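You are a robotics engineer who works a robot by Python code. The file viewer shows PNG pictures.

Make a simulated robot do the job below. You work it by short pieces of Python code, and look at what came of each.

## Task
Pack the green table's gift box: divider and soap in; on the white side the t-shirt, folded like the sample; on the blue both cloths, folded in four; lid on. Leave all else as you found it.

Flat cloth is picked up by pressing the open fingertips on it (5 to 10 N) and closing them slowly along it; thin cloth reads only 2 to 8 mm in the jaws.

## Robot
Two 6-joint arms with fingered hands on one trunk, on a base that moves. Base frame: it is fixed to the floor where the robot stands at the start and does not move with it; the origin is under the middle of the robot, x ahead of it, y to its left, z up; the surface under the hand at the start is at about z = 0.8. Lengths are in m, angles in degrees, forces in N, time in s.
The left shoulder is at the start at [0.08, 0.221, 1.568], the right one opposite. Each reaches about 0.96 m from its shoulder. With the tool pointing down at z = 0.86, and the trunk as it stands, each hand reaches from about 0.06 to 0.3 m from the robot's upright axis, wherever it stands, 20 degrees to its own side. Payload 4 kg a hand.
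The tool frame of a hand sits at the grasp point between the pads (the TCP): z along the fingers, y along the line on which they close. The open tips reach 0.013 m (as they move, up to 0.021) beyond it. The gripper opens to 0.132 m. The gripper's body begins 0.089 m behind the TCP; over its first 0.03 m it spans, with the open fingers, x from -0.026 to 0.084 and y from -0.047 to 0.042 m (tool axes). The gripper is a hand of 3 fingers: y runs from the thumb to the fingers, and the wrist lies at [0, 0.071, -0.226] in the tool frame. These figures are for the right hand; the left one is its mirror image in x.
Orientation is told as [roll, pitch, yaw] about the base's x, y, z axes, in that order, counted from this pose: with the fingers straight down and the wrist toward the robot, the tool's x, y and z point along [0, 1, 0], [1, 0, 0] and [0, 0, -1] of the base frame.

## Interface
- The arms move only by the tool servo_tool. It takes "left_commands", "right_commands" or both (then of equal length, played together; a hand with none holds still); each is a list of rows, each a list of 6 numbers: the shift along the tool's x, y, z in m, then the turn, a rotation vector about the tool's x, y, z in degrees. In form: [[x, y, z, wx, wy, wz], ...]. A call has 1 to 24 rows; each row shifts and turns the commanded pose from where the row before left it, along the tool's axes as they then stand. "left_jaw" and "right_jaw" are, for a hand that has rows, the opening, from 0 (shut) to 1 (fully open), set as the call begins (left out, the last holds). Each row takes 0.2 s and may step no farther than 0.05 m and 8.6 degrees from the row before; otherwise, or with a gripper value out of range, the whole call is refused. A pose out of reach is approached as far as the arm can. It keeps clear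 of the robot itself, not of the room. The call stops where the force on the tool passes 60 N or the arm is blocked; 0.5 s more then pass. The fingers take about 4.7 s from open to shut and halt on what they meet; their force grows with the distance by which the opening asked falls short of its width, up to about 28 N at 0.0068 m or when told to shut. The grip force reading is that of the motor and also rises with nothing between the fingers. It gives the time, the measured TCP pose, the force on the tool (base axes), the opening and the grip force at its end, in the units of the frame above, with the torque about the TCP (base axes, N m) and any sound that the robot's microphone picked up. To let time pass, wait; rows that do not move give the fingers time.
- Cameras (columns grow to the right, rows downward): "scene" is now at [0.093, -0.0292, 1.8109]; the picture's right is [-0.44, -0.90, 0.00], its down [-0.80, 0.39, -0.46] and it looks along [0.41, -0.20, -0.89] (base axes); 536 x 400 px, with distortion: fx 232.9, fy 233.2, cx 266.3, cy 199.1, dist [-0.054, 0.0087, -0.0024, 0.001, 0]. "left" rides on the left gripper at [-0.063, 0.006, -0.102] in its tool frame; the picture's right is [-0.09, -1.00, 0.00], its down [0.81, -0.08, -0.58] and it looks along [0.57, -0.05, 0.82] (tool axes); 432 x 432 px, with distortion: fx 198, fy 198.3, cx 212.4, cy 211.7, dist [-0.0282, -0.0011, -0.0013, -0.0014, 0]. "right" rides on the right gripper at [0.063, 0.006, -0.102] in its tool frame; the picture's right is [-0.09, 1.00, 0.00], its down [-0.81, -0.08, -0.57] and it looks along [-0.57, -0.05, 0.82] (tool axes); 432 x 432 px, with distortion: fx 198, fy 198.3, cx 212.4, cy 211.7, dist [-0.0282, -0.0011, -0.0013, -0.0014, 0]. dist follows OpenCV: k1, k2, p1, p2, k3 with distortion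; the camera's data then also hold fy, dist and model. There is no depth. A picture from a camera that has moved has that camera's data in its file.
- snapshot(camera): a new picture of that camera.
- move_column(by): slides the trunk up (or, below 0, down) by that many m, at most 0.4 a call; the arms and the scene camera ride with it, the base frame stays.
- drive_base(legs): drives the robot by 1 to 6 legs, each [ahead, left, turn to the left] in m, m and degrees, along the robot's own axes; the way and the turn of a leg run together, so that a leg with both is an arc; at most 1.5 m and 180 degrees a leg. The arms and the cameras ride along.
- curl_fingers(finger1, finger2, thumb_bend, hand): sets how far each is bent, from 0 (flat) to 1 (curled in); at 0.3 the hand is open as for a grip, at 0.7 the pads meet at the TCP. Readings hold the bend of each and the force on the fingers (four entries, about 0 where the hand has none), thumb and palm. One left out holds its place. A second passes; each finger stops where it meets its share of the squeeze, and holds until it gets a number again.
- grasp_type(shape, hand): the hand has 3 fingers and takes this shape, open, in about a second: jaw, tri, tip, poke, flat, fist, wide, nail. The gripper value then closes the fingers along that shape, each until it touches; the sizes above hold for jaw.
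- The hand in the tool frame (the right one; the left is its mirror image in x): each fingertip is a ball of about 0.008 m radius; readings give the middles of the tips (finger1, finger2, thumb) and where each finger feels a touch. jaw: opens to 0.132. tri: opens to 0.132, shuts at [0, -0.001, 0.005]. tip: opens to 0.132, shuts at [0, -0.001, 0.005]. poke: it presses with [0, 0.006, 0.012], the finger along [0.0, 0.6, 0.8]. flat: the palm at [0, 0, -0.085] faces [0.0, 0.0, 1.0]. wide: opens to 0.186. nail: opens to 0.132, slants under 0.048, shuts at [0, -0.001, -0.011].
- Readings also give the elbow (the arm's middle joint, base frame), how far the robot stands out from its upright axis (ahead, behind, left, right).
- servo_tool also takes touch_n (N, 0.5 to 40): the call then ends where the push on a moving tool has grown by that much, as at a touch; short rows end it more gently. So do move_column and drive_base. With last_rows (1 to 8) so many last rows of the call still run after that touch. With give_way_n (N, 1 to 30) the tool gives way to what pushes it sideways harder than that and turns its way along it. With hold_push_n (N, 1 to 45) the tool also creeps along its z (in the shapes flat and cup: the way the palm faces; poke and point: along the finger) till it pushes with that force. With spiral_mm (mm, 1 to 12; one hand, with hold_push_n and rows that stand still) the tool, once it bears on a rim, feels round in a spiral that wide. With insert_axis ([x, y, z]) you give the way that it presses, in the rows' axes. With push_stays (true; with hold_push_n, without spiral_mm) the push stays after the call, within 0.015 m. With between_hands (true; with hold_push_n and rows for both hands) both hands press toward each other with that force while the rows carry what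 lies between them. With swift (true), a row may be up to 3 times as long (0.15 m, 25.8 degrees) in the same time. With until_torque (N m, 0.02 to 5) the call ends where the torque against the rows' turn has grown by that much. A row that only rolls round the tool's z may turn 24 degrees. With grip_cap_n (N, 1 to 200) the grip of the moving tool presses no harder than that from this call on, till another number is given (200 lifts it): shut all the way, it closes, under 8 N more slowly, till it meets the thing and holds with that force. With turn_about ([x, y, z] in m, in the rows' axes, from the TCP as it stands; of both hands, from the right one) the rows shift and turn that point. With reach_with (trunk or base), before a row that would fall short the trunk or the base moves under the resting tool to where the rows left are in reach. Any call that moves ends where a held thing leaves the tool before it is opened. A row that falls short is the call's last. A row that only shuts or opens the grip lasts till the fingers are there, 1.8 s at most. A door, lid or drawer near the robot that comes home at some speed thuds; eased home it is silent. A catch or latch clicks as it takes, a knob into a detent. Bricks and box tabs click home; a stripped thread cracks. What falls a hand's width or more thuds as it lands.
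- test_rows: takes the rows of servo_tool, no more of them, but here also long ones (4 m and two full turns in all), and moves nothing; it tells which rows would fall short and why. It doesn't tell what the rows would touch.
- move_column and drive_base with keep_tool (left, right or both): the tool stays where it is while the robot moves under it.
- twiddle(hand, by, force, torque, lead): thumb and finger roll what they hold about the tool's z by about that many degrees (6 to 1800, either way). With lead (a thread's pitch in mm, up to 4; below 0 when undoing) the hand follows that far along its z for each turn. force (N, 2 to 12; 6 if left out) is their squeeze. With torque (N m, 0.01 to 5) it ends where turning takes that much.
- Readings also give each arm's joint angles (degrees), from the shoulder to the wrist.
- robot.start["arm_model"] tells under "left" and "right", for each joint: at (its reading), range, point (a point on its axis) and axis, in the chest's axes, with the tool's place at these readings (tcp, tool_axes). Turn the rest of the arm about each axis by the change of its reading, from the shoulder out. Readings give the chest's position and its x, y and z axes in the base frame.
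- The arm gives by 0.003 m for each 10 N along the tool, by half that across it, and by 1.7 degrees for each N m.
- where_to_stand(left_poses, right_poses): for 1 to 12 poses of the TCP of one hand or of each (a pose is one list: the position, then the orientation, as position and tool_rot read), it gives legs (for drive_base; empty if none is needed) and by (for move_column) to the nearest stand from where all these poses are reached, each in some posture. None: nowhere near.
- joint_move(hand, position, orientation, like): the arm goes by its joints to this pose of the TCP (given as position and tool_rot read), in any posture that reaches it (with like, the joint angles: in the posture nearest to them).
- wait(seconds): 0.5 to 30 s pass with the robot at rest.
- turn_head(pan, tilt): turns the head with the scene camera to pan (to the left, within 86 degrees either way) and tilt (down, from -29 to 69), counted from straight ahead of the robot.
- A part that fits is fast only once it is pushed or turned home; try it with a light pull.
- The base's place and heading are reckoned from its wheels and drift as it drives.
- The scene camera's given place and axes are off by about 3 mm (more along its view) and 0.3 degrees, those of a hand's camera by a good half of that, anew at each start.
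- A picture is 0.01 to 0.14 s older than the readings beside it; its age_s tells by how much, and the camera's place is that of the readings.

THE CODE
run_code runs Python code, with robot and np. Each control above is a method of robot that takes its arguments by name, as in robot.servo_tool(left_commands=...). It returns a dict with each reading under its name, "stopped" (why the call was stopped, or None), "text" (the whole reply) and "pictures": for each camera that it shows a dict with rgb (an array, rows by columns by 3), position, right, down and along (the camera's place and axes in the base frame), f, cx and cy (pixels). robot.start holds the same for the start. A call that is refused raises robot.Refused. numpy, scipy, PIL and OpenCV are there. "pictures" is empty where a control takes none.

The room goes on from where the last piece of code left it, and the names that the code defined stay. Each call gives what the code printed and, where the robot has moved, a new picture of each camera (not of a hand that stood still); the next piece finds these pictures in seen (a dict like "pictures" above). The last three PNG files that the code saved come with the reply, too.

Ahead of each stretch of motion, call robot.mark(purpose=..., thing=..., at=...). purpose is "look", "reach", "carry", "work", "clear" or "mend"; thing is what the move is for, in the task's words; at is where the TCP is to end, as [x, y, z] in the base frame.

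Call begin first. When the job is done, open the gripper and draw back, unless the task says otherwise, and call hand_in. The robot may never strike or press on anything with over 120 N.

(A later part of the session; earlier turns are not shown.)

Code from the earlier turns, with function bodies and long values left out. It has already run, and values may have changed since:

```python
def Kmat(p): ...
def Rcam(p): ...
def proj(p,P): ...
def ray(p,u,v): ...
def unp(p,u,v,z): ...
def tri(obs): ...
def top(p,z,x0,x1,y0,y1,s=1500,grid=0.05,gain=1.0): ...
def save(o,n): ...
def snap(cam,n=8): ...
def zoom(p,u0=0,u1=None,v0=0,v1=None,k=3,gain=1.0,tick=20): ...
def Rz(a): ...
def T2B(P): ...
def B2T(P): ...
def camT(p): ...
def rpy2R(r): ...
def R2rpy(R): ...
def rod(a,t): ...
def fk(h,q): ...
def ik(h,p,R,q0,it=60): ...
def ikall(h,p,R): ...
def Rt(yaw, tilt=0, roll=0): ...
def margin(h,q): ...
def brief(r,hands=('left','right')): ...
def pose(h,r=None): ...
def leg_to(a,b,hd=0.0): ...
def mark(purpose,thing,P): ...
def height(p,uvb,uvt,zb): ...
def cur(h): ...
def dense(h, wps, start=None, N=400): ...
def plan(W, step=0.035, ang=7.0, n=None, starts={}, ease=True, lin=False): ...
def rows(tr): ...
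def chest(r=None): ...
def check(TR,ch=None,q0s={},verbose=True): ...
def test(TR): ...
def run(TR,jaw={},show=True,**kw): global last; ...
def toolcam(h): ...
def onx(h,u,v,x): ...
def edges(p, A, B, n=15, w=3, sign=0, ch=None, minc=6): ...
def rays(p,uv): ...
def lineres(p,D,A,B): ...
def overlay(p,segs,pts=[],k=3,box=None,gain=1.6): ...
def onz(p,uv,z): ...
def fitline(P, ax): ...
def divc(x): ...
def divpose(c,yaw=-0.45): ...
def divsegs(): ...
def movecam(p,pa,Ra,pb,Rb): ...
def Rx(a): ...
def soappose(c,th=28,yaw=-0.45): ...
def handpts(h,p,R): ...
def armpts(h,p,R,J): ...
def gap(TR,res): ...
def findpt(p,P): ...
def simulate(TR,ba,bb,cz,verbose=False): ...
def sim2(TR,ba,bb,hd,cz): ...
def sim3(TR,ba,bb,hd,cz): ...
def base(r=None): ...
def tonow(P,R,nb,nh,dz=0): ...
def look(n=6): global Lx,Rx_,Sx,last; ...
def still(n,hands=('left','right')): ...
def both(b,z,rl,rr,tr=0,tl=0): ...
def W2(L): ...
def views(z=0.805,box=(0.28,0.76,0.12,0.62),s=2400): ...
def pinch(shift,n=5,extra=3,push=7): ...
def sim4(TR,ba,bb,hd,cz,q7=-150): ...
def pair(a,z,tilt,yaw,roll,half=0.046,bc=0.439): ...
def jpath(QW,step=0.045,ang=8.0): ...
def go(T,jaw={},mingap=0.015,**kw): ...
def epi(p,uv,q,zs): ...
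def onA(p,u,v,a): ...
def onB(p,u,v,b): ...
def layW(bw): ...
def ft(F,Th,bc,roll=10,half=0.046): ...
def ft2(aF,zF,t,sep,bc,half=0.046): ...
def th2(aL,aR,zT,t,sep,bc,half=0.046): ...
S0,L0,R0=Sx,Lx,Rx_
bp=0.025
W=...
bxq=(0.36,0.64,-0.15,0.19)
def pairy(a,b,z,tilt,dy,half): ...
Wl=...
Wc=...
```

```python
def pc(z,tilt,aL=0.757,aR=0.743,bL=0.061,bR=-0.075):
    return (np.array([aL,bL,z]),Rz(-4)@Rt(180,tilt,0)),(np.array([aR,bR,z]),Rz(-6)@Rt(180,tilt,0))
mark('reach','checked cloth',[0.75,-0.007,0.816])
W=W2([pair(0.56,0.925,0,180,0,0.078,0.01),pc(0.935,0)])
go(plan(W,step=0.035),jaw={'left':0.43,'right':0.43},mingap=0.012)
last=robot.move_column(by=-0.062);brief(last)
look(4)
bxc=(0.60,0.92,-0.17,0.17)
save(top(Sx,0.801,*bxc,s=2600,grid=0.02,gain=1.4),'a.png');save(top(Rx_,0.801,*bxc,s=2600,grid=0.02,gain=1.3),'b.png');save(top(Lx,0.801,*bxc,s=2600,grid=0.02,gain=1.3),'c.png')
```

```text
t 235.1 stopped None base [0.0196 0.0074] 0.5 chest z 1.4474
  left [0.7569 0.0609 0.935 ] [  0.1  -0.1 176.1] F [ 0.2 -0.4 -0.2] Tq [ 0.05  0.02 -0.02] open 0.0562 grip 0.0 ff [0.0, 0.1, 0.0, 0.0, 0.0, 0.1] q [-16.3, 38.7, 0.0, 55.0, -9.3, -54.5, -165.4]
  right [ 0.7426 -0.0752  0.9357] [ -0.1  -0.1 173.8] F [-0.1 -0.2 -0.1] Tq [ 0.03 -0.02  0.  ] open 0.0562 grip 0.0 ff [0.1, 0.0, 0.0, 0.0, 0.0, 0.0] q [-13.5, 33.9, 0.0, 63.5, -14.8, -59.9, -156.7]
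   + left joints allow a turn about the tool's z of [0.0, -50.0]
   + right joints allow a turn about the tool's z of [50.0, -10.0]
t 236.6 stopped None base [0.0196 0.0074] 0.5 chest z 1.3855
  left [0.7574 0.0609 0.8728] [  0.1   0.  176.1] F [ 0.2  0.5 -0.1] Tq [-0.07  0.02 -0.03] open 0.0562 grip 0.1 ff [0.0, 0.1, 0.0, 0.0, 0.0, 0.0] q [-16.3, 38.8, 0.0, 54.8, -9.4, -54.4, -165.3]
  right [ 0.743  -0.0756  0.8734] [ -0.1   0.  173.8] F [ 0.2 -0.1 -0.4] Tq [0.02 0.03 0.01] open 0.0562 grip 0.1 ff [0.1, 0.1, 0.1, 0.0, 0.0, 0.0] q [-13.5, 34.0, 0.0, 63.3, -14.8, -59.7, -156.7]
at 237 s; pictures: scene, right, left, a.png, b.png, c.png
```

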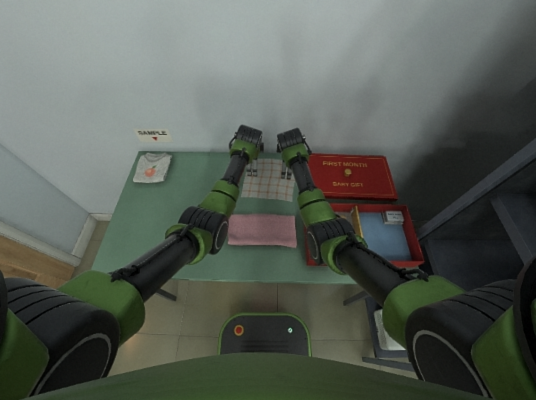

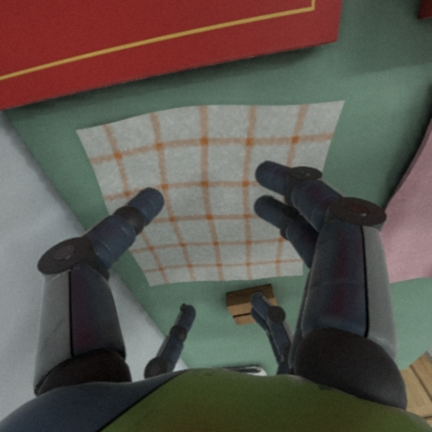

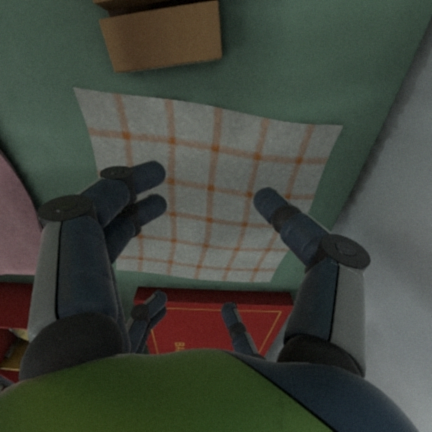

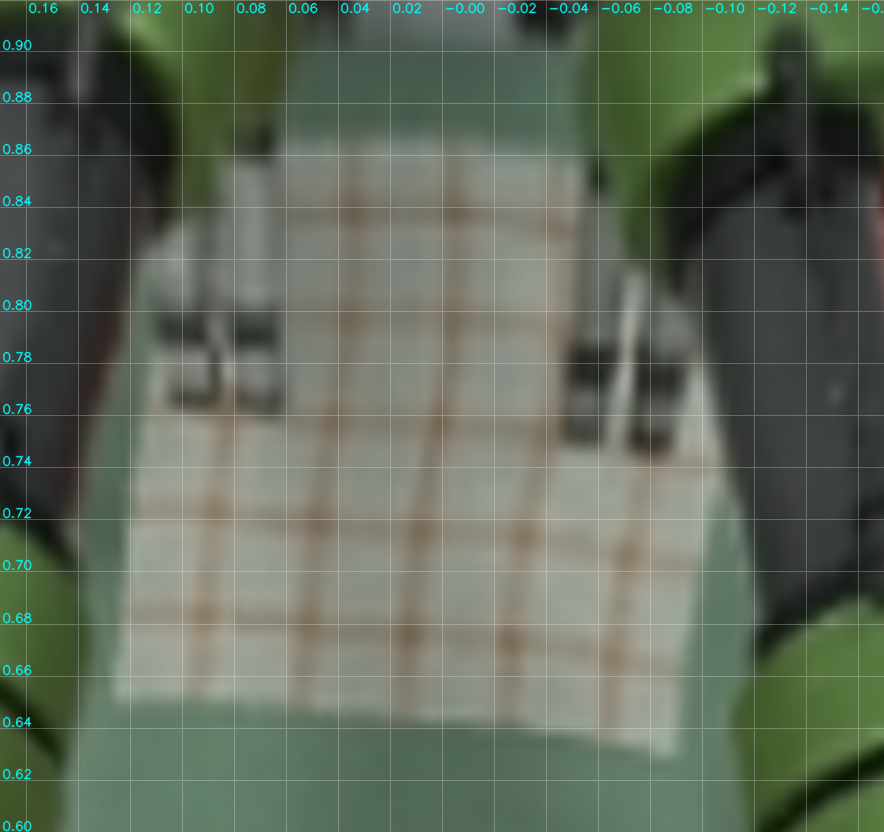

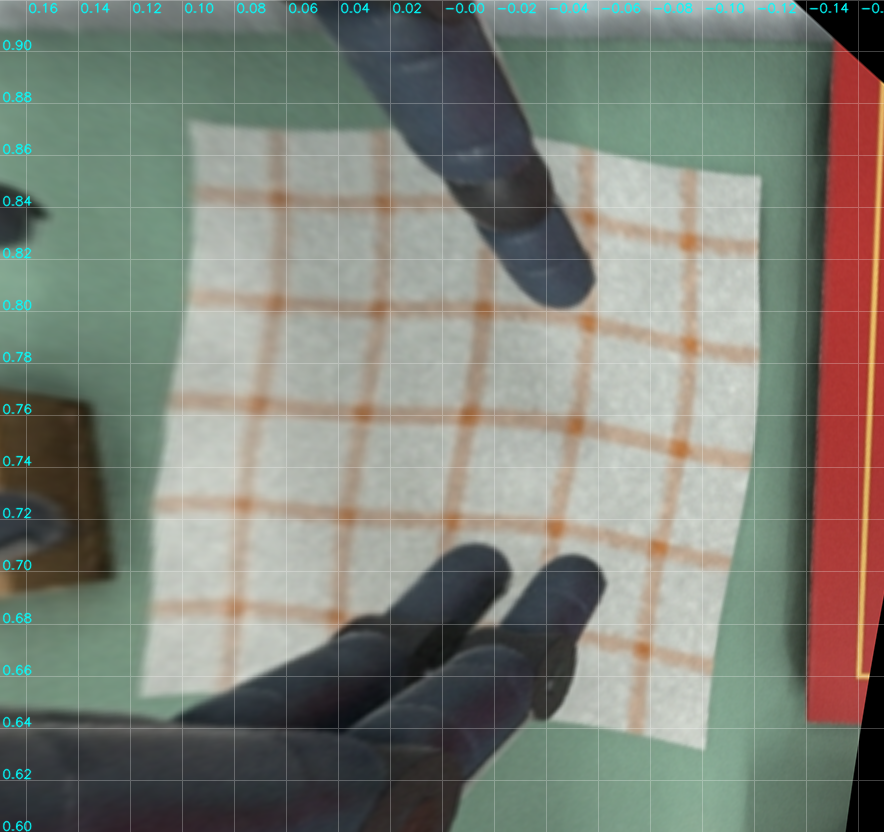

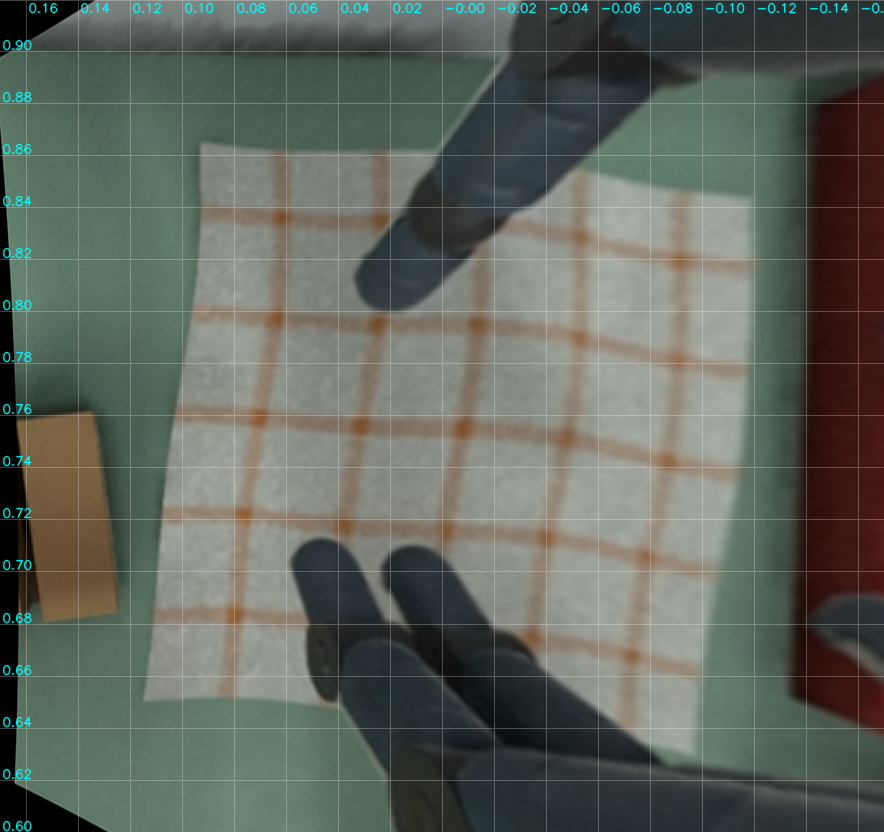

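```python
go(plan(W2([pc(0.8172,-1.5,0.761,0.749)]),step=0.015),mingap=0.012)
run(still(3),hold_push_n=7)
pinch({'left':[0,0,0],'right':[0,0,0]},n=5,extra=3,push=7)
look(3)
save(zoom(Lx,0,432,60,400,2,1.5),'b.png')
save(zoom(Rx_,0,432,60,400,2,1.3),'c.png')
```

```text
t 238.6 stopped None base [0.0196 0.0074] 0.5 chest z 1.3855
  left [0.7617 0.0607 0.817 ] [  0.1  -1.4 176. ] F [0.5 0.3 0. ] Tq [-0.05  0.08  0.  ] open 0.0562 grip 0.0 ff [0.0, 0.0, 0.0, 0.0, 0.0, 0.1] q [-16.1, 43.8, 0.0, 36.6, -10.6, -42.7, -163.0]
  right [ 0.749  -0.0752  0.8172] [  0.1  -1.4 174. ] F [ 0.1 -0.9  0.3] Tq [0.14 0.03 0.03] open 0.0562 grip 0.1 ff [0.0, 0.0, 0.0, 0.1, 0.0, 0.1] q [-13.3, 37.4, 0.0, 48.3, -16.2, -49.7, -153.8]
   + left joints allow a turn about the tool's z of [0.0, -20.0]
   + right joints allow a turn about the tool's z of [40.0, -10.0]
t 239.9 stopped None base [0.0196 0.0074] 0.4 chest z 1.3857
  left [0.7628 0.0604 0.8151] [  0.2  -0.7 176. ] F [-1.2  1.1  8.3] Tq [-0.09 -0.26  0.02] open 0.0554 grip 0.1 ff [0.0, 0.0, 0.1, 0.1, 0.0, 0.0] q [-16.1, 44.5, 0.0, 34.6, -11.1, -40.8, -162.4]
  right [ 0.7496 -0.075   0.8151] [  0.   -0.6 173.9] F [-1.1 -1.4  8.1] Tq [-0.   -0.41 -0.04] open 0.0558 grip 0.0 ff [0.1, 0.0, 0.0, 0.0, 0.0, 0.0] q [-13.3, 37.6, 0.0, 47.1, -16.8, -48.2, -153.0]
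   + left_mean force [0.14, 0.93, 5.24]
   + right_mean force [-0.75, -0.71, 4.35]
   + left joints allow a turn about the tool's z of [0.0, -20.0]
   + right joints allow a turn about the tool's z of [40.0, -10.0]
t 244.2 stopped None base [0.0196 0.0074] 0.5 chest z 1.3856
  left [0.7623 0.0585 0.815 ] [  0.2  -1.2 176. ] F [-0.9 -2.4  6. ] Tq [-0.07  0.   -0.02] open 0.0 grip 28.6 ff [0.1, 0.1, 0.0, 0.1, 0.1, 0.0] q [-16.2, 44.9, 0.0, 33.9, -11.0, -41.0, -162.3]
  right [ 0.7498 -0.0732  0.8155] [ -0.1  -1.1 174.1] F [-1.1  1.8  8.1] Tq [ 0.24 -0.09  0.08] open 0.0 grip 27.6 ff [0.0, 0.1, 0.1, 0.0, 0.0, 0.0] q [-13.4, 38.0, 0.0, 46.7, -16.4, -48.5, -153.3]
   + left_mean force [-1.15, -2.39, 6.44]
   + right_mean force [0.75, 2.16, 6.68]
   + left joints allow a turn about the tool's z of [0.0, -20.0]
   + right joints allow a turn about the tool's z of [40.0, -10.0]
at 244 s; pictures: scene, right, left, b.png, c.png
```

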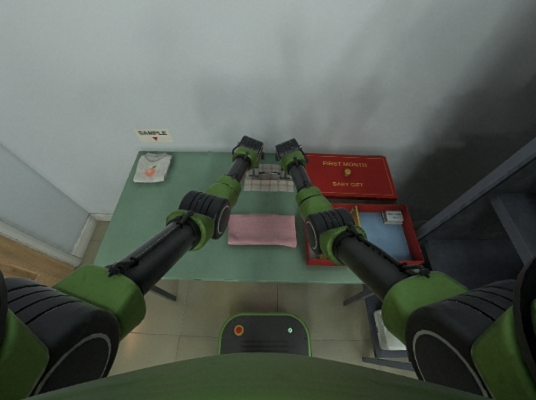

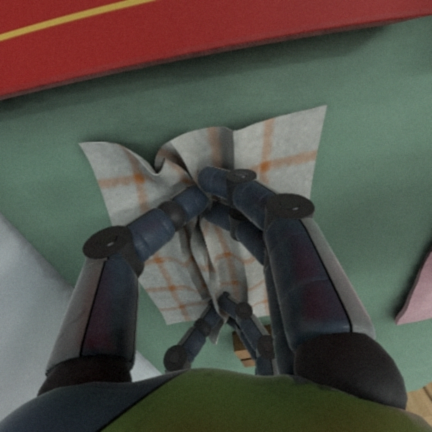

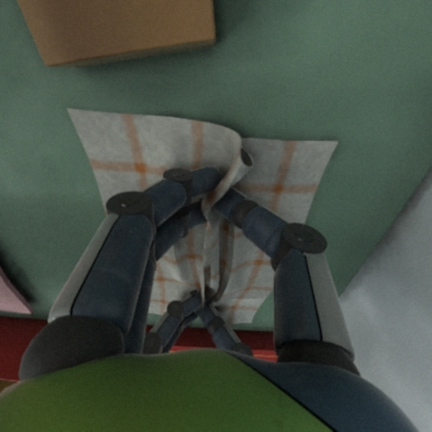

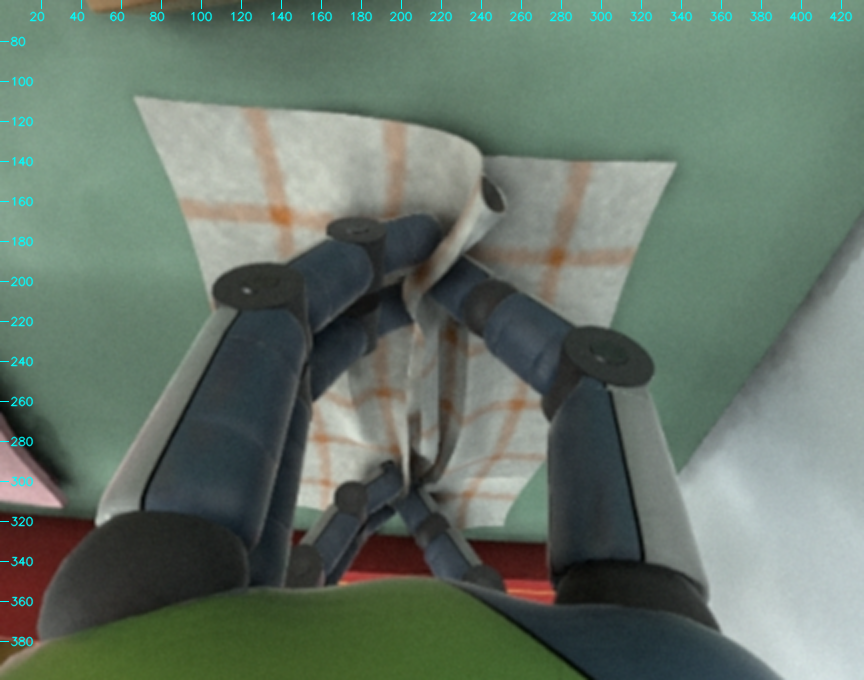

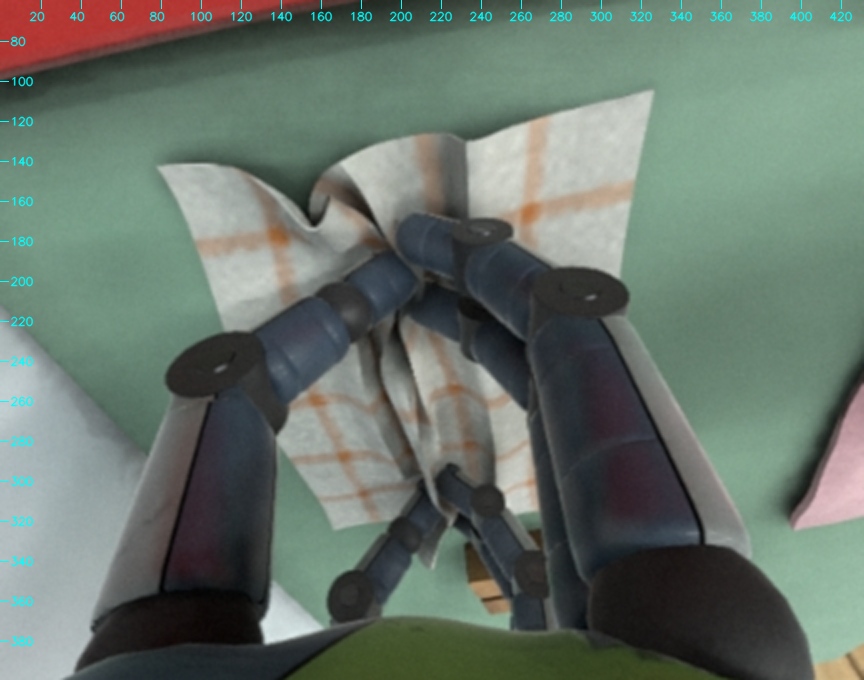

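```python
mark('work','checked cloth',[0.755,-0.007,0.905])
pl,pr=cur('left'),cur('right')
T=plan({'left':[(pl[0]+[0,-0.001,0.03],pl[1])],'right':[(pr[0]+[0,0.001,0.03],pr[1])]},n=5)
go(T,mingap=0.008)
look(3)
print(last['left_fingertips'],last['right_fingertips'])
save(zoom(Lx,0,432,60,400,2,1.5),'b.png')
save(zoom(Rx_,0,432,60,400,2,1.3),'c.png')
```

```text
t 245.7 stopped None base [0.0196 0.0074] 0.5 chest z 1.3855
  left [0.7605 0.0584 0.8406] [  0.3  -1.4 176. ] F [ 0.5 -2.6 -0.4] Tq [-0.03  0.11 -0.04] open 0.0 grip 28.2 ff [0.0, 0.0, 0.0, 0.0, 0.1, 0.0] q [-16.3, 41.9, 0.0, 44.1, -9.6, -48.2, -164.2]
  right [ 0.7484 -0.0726  0.8408] [  0.   -1.4 174. ] F [ 0.9  2.3 -0.3] Tq [0.07 0.11 0.02] open 0.0 grip 28.1 ff [0.1, 0.1, 0.0, 0.1, 0.0, 0.0] q [-13.5, 36.6, 0.0, 53.7, -15.2, -54.1, -155.1]
   + left joints allow a turn about the tool's z of [0.0, -40.0]
   + right joints allow a turn about the tool's z of [40.0, -10.0]
[[-0.0116, 0.0015, 0.005], [0.0116, 0.0019, 0.0053], [0.0002, -0.0078, 0.0029]] [[0.0119, 0.0022, 0.0061], [-0.0127, 0.0013, 0.005], [0.0006, -0.0099, 0.004]]
at 246 s; pictures: scene, right, left, b.png, c.png
```

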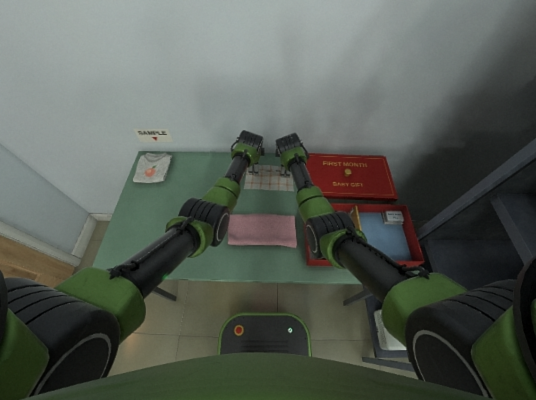

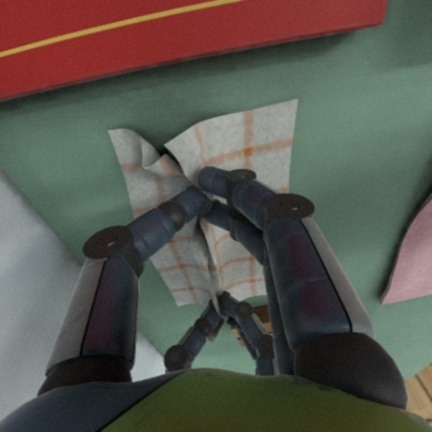

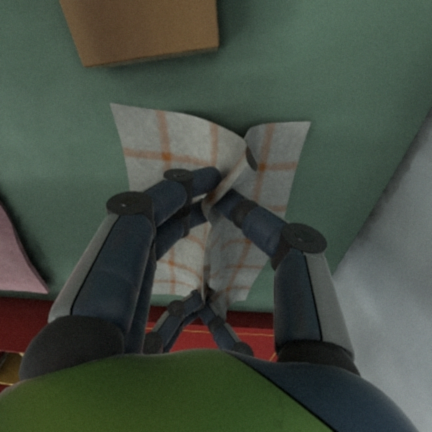

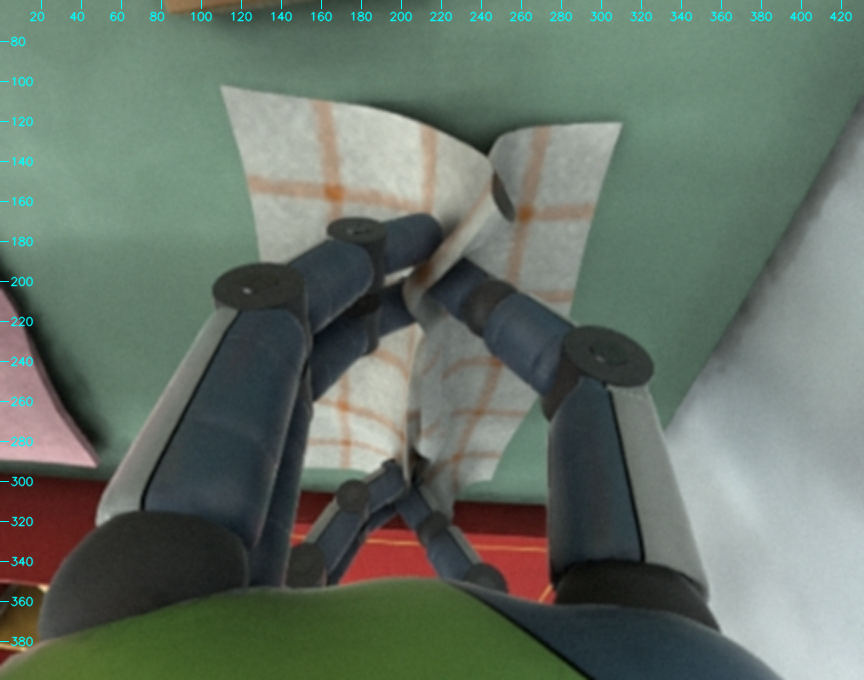

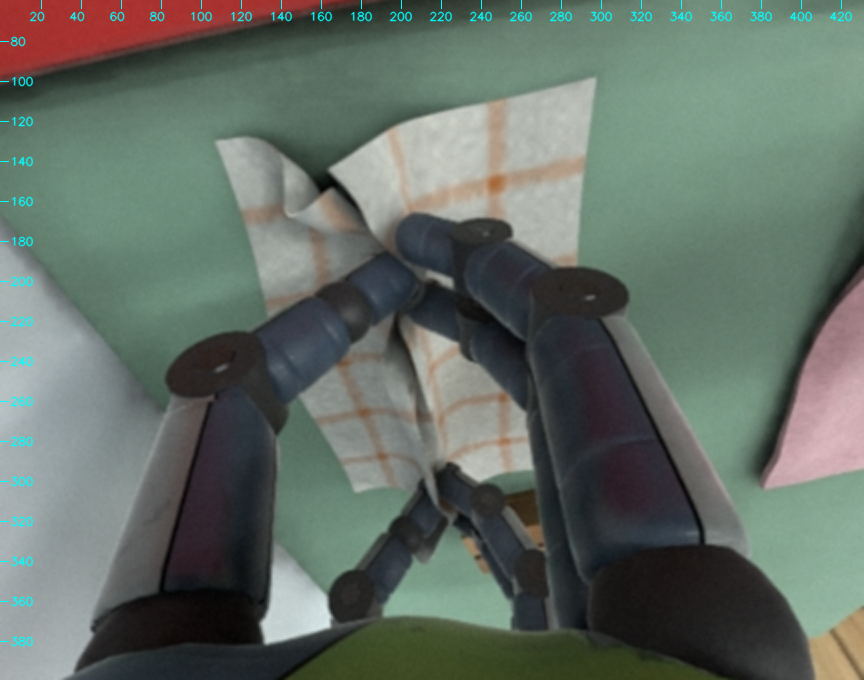

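```python
def pc2(a,z,tilt,f=1.0,bc=-0.01):
    dy=-5.3*f;M=Rz(dy);c=np.array([a,bc,z]);hf=0.0652
    return (c+M@[0,hf,0],Rz(-4*f)@Rt(180,tilt,0)),(c+M@[0,-hf,0],Rz(-6*f)@Rt(180,tilt,0))
W=W2([pc2(0.758,0.885,1,0.6,-0.008),pc2(0.772,0.925,4,0)])
go(plan(W,step=0.014),mingap=0.008)
look(3)
save(zoom(Sx,220,320,140,230,8),'a.png')
save(zoom(Lx,60,400,60,400,2,1.5),'b.png')
save(zoom(Rx_,60,400,60,400,2,1.3),'c.png')
```

```text
t 249.2 stopped None base [0.0196 0.0074] 0.5 chest z 1.3855
  left [0.7726 0.0557 0.9249] [  0.    3.5 179.9] F [ 0.7 -2.4 -0.2] Tq [-0.05  0.09 -0.04] open 0.0 grip 27.9 ff [0.0, 0.0, 0.0, 0.0, 0.0, 0.0] q [-17.2, 39.7, 0.0, 61.1, -13.3, -59.0, -160.9]
  right [ 0.7716 -0.0758  0.9246] [  -0.1    3.9 -179.9] F [-0.5  2.6 -0.1] Tq [ 0.02 -0.07  0.  ] open 0.0 grip 27.7 ff [0.0, 0.0, 0.0, 0.0, 0.0, 0.0] q [-12.5, 36.5, 0.0, 66.6, -10.2, -60.1, -165.6]
   + left joints allow a turn about the tool's z of [0.0, -40.0]
   + right joints allow a turn about the tool's z of [40.0, 0.0]
at 249 s; pictures: scene, right, left, a.png, b.png, c.png
```

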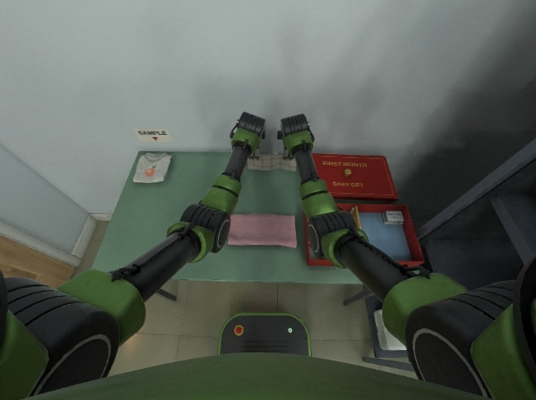

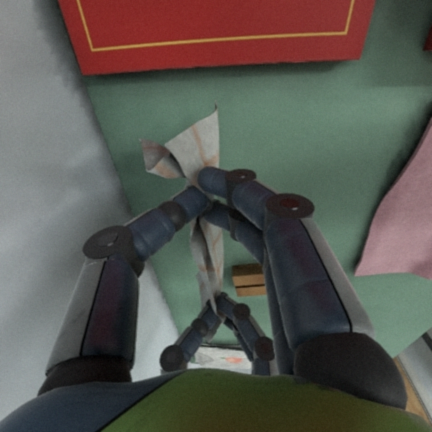

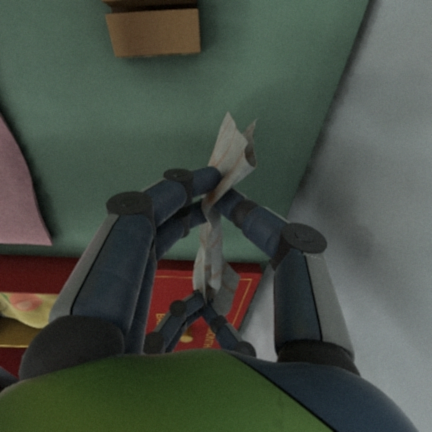

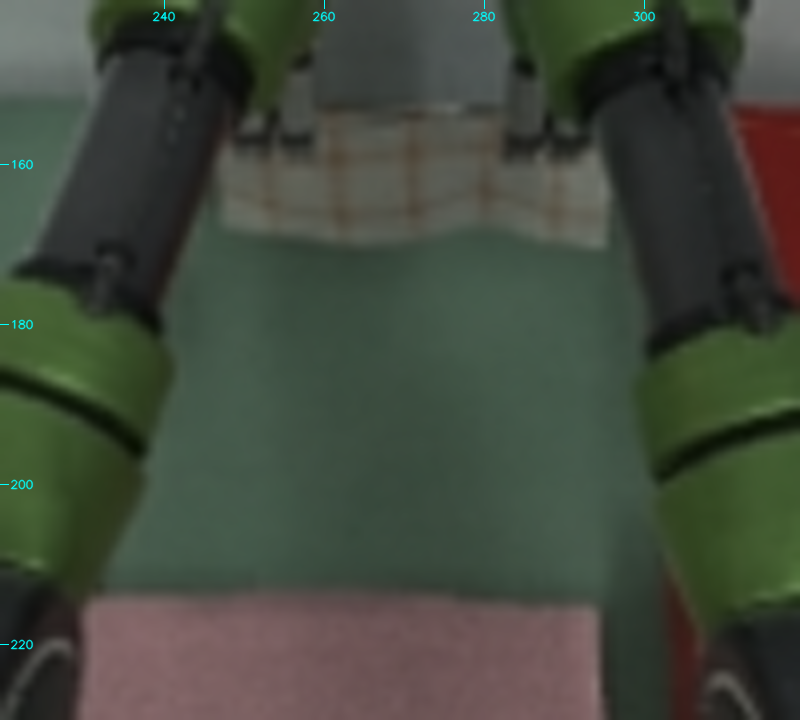

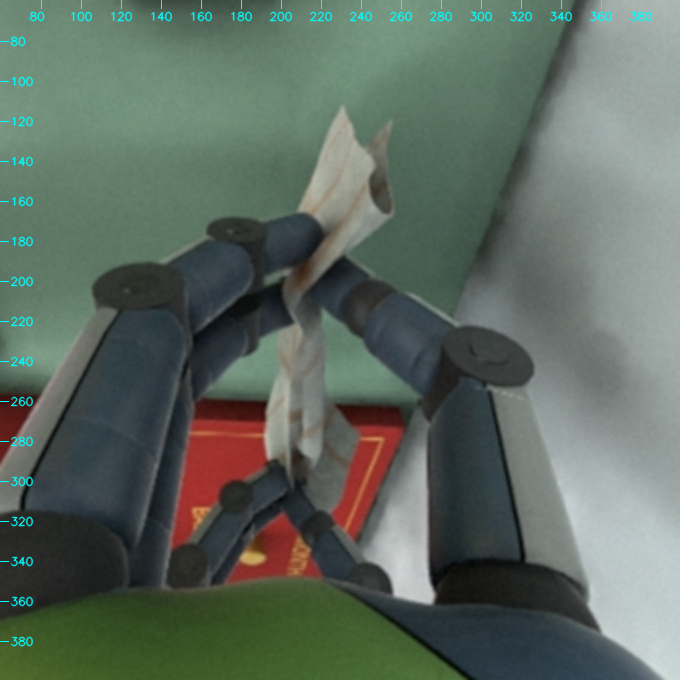

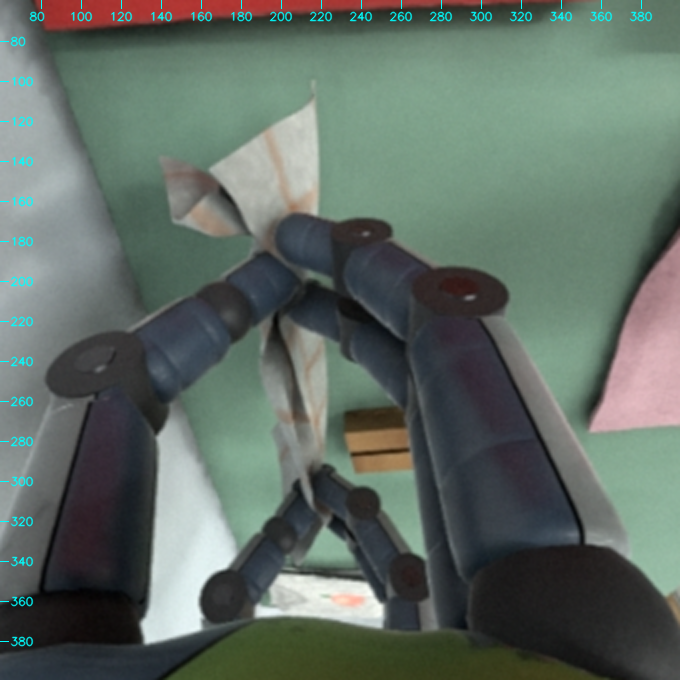

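```python
W=W2([pc2(0.758,0.888,10,0),pc2(0.725,0.858,20,0),pc2(0.69,0.835,30,0),pc2(0.672,0.827,33,0)])
mark('work','checked cloth',[0.672,-0.01,0.827])
go(plan(W,step=0.013,ang=4),mingap=0.008)
look(3)
save(zoom(Sx,220,320,150,240,8),'a.png')
save(zoom(Lx,60,400,60,400,2,1.5),'b.png')
save(zoom(Rx_,60,400,60,400,2,1.3),'c.png')
```

```text
t 252.6 stopped None base [0.0196 0.0074] 0.5 chest z 1.3855
  left [0.6725 0.0556 0.8269] [ -0.1  33.5 179.8] F [ 1.3 -3.3 -0.4] Tq [0.09 0.09 0.02] open 0.0 grip 28.3 ff [0.1, 0.0, 0.0, 0.1, 0.0, 0.1] q [-24.8, 7.4, 0.0, 82.0, -55.3, -28.7, -121.2]
  right [ 0.6727 -0.0755  0.8277] [  -0.1   33.  -179.8] F [ 0.2  2.8 -1.5] Tq [-0.01 -0.14  0.03] open 0.0 grip 28.1 ff [0.0, 0.0, 0.0, 0.1, 0.0, 0.0] q [-18.5, 4.5, 0.0, 86.0, -45.9, -25.3, -131.3]
   + left joints allow a turn about the tool's z of [10.0, -40.0]
   + right joints allow a turn about the tool's z of [40.0, 0.0]
at 253 s; pictures: scene, right, left, a.png, b.png, c.png
```

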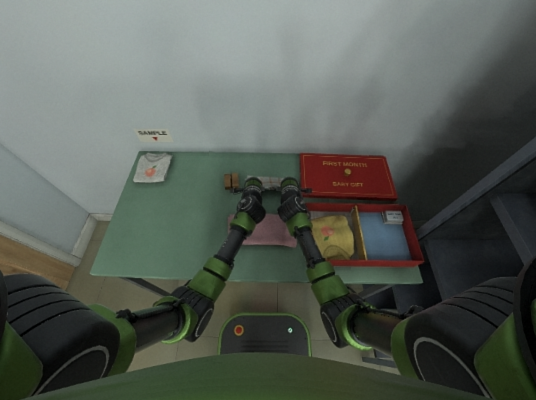

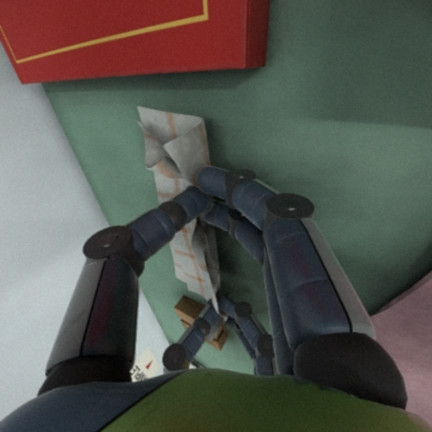

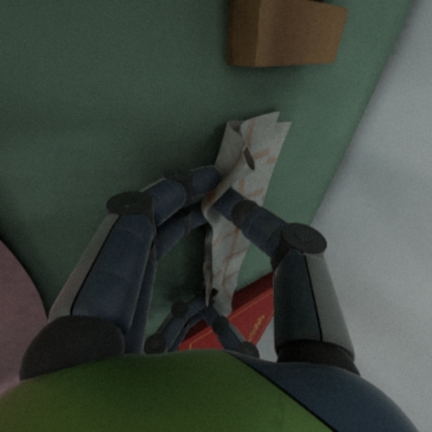

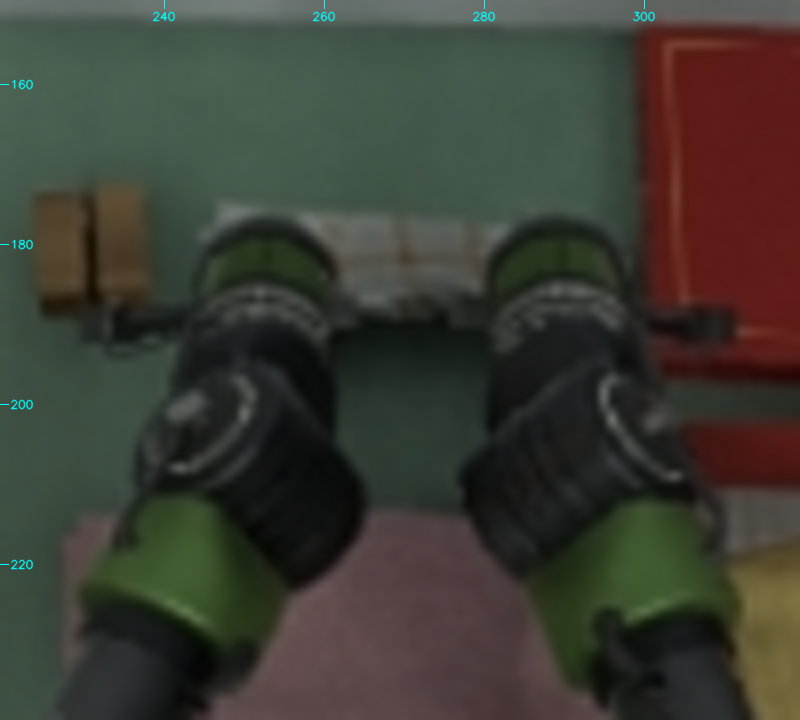

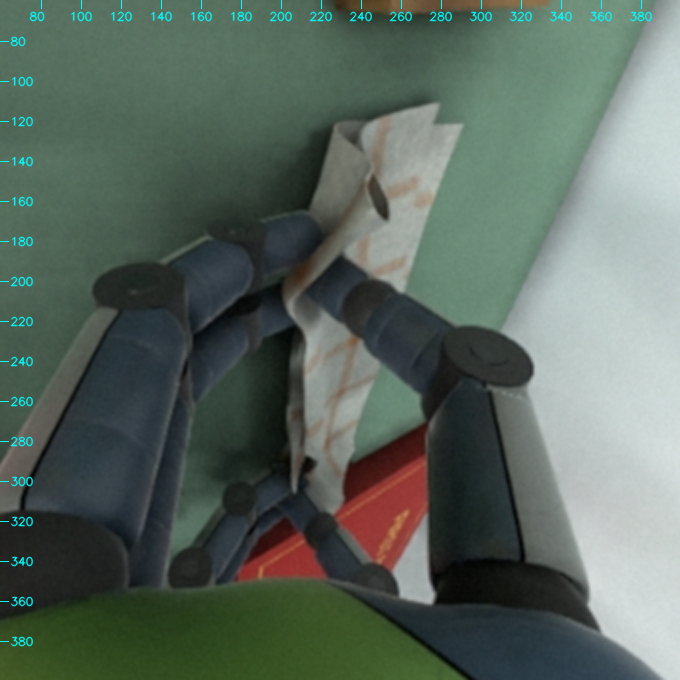

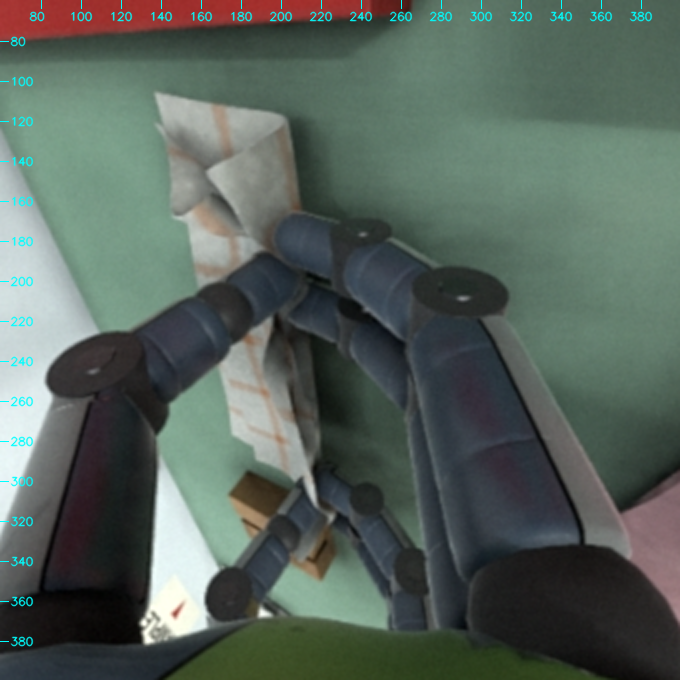

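```python
mark('clear','checked cloth',[0.61,-0.01,0.89])
go(plan(W2([pc2(0.670,0.828,28,0)]),n=3,ease=False),jaw={'left':0.2,'right':0.2},show=False,mingap=0.008)
W=W2([pc2(0.657,0.8225,17,0),pc2(0.638,0.8212,13,0),pc2(0.616,0.824,12,0),pc2(0.612,0.86,6,0),pc2(0.61,0.89,2,0)])
go(plan(W,step=0.012,ang=5),mingap=0.008)
look(4)
bxq=(0.58,0.82,-0.16,0.16)
save(top(Sx,0.803,*bxq,s=2800,grid=0.02,gain=1.5),'a.png');save(top(Rx_,0.803,*bxq,s=2800,grid=0.02,gain=1.3),'b.png');save(top(Lx,0.803,*bxq,s=2800,grid=0.02,gain=1.3),'c.png')
```

```text
t 256.9 stopped None base [0.0196 0.0074] 0.5 chest z 1.3855
  left [0.6104 0.0558 0.8901] [   0.2    2.1 -179.8] F [ 0.1 -0.2 -0.4] Tq [ 0.05 -0.01 -0.02] open 0.0257 grip 0.0 ff [0.1, 0.0, 0.0, 0.0, 0.1, 0.0] q [-22.6, 14.6, 0.0, 95.6, -15.6, -70.8, -157.7]
  right [ 0.61   -0.0756  0.8901] [  0.1   1.9 179.9] F [-0.5 -0.9 -1.2] Tq [ 0.14 -0.12  0.  ] open 0.0269 grip 0.2 ff [0.1, 0.0, 0.0, 0.0, 0.0, 0.1] q [-17.0, 12.1, 0.0, 99.0, -12.4, -70.9, -162.7]
   + left joints allow a turn about the tool's z of [10.0, -40.0]
   + right joints allow a turn about the tool's z of [40.0, 0.0]
at 257 s; pictures: scene, right, left, a.png, b.png, c.png
```

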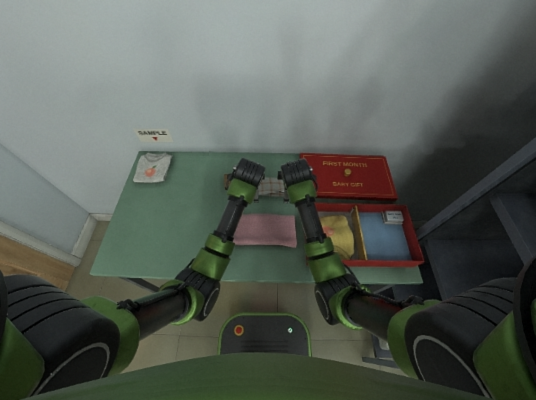

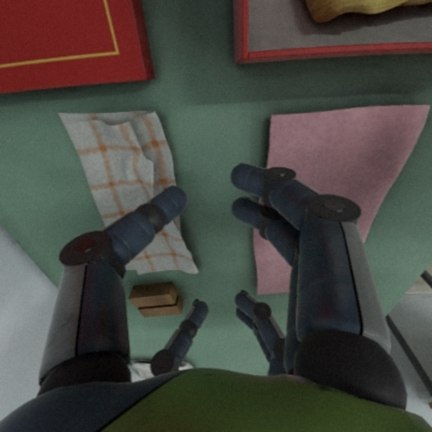

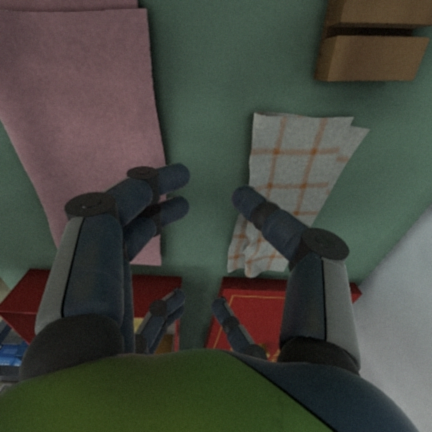

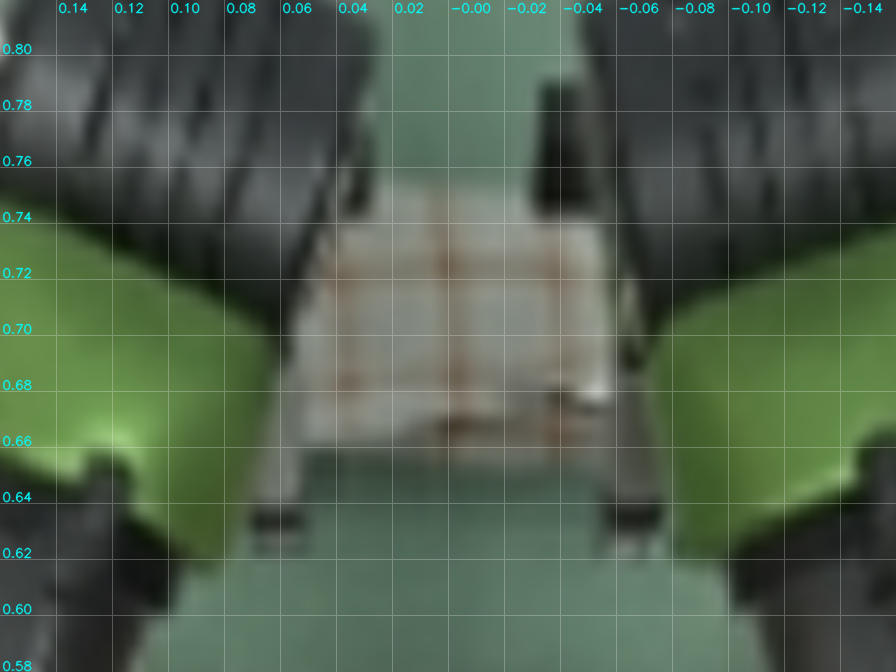

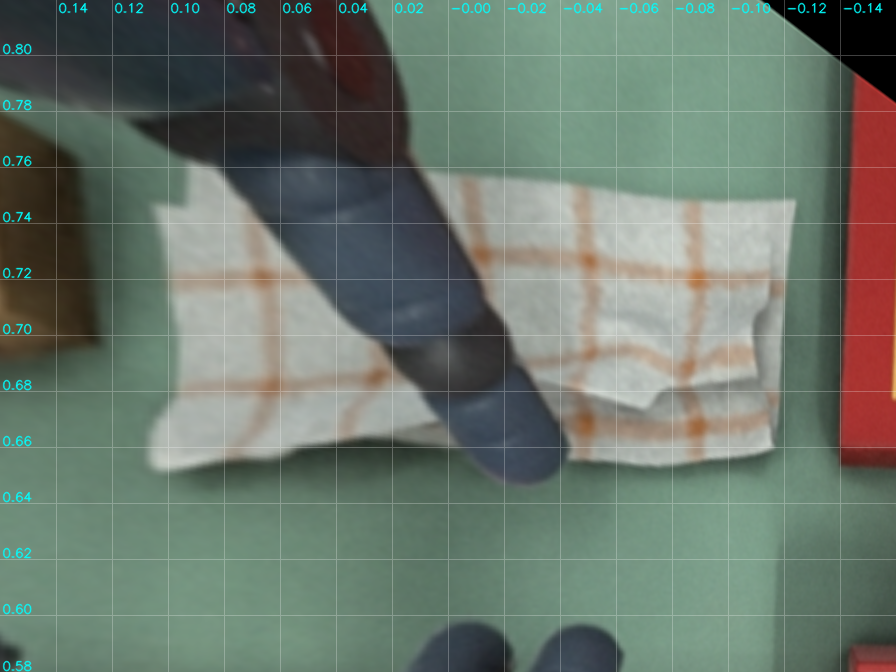

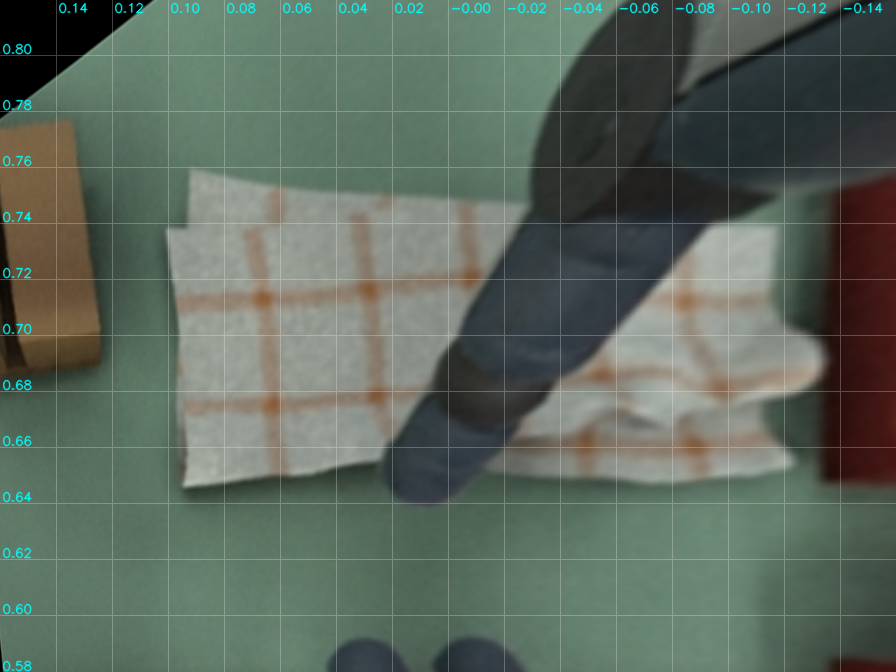

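```python
def S(h,L): return {h:[(np.array(p),Rt(y,t,r)) for p,y,t,r in L]}
for r in (0,-10):
    sim4(S('right',[((0.45,-0.42,0.99),180,0,r),((0.385,-0.42,0.91),180,-5,r),((0.475,-0.42,0.83),180,-30,r),((0.51,-0.42,0.826),180,-10,r)]),0.0,-0.24,0,1.385)
sim4(S('right',[((0.498,0.026,0.88),90,0,0),((0.498,0.026,0.816),90,0,0),((0.498,0.0,0.90),100,0,0),((0.48,-0.1,0.99),150,5,0),((0.703,-0.01,0.88),90,0,0),((0.703,-0.01,0.816),90,0,0)]),0.02,0.007,0,1.385,q7=-70)
for p,y,t in [((0.26,-0.50,0.86),150,0),((0.24,-0.50,0.80),135,0),((0.27,-0.47,0.88),160,10)]:
    sim4(S('right',[(p,y,t,0)]),0.0,-0.235,0,1.385)
```

```text
0.0 -0.24 0 1.385
[[  -7   -1  134   -5  -93 -172   14]
 [  -9  -15  133   -5  -84 -172    1]
 [  -5   11   91   -1  -92 -172   17]
 [  -6    4  100   -3  -74 -172   12]]
0.0 -0.24 0 1.385
[[ -15    0  133  -17  -94 -172   23]
 [ -17  -13  131  -17  -86 -171    0]
 [ -10   12   90   -9  -93 -172   27]
 [ -11    5   98  -14  -75 -172    6]]
0.02 0.007 0 1.385
[[ -38   21   85  -39 -115  -70   75]
 [ -38   20   76  -35 -115  -63   18]
 [ -36   17   93  -43 -115  -84   49]
 [ -26    3  128  -35  -99 -139    0]
 [ -24   61   12  -36  -92  -61    2]
 [ -24   62    2  -35  -83  -55   31]]
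0.0 -0.235 0 1.385
[[   4  -42  139  -18  -62 -151    0]]
0.0 -0.235 0 1.385
[[  -3  -42  129  -33  -62 -123    0]]
0.0 -0.235 0 1.385
[[  -6  -48  142  -23  -49 -145    0]]
at 257 s; pictures: none, as the robot has not moved
```

```python
mark('reach','pink cloth',[0.498,0.026,0.88])
last=robot.drive_base(legs=[leg_to(0.03,-0.238,0)])
brief(last)
look(4);S1,L1,R1=Sx,Lx,Rx_
save(top(Sx,0.803,0.30,0.92,-0.62,0.22,s=1200,grid=0.05,gain=1.5),'a.png')
save(top(Rx_,0.863,0.33,0.70,-0.58,-0.10,s=2000,grid=0.02,gain=1.4),'b.png');save(top(Lx,0.803,0.40,0.80,-0.30,0.20,s=2000,grid=0.02,gain=1.3),'c.png')
```

```text
t 259.2 stopped None base [ 0.0278 -0.2322] 0.1 chest z 1.3854
  left [ 0.6189 -0.1946  0.8903] [  0.1   2.1 179.7] F [ 0.5  0.6 -1.1] Tq [-0.08  0.05 -0.02] open 0.0257 grip 0.1 ff [0.0, 0.1, 0.0, 0.1, 0.1, 0.0] q [-22.7, 14.6, 0.0, 95.6, -15.6, -70.8, -157.7]
  right [ 0.6184 -0.3255  0.8905] [  0.    1.9 179.4] F [-0.1 -0.2 -0.8] Tq [ 0.01 -0.04  0.  ] open 0.0269 grip 0.0 ff [0.0, 0.1, 0.0, 0.0, 0.0, 0.0] q [-17.0, 12.2, 0.0, 99.0, -12.4, -70.9, -162.7]
at 259 s; pictures: scene, right, left, a.png, b.png, c.png
```

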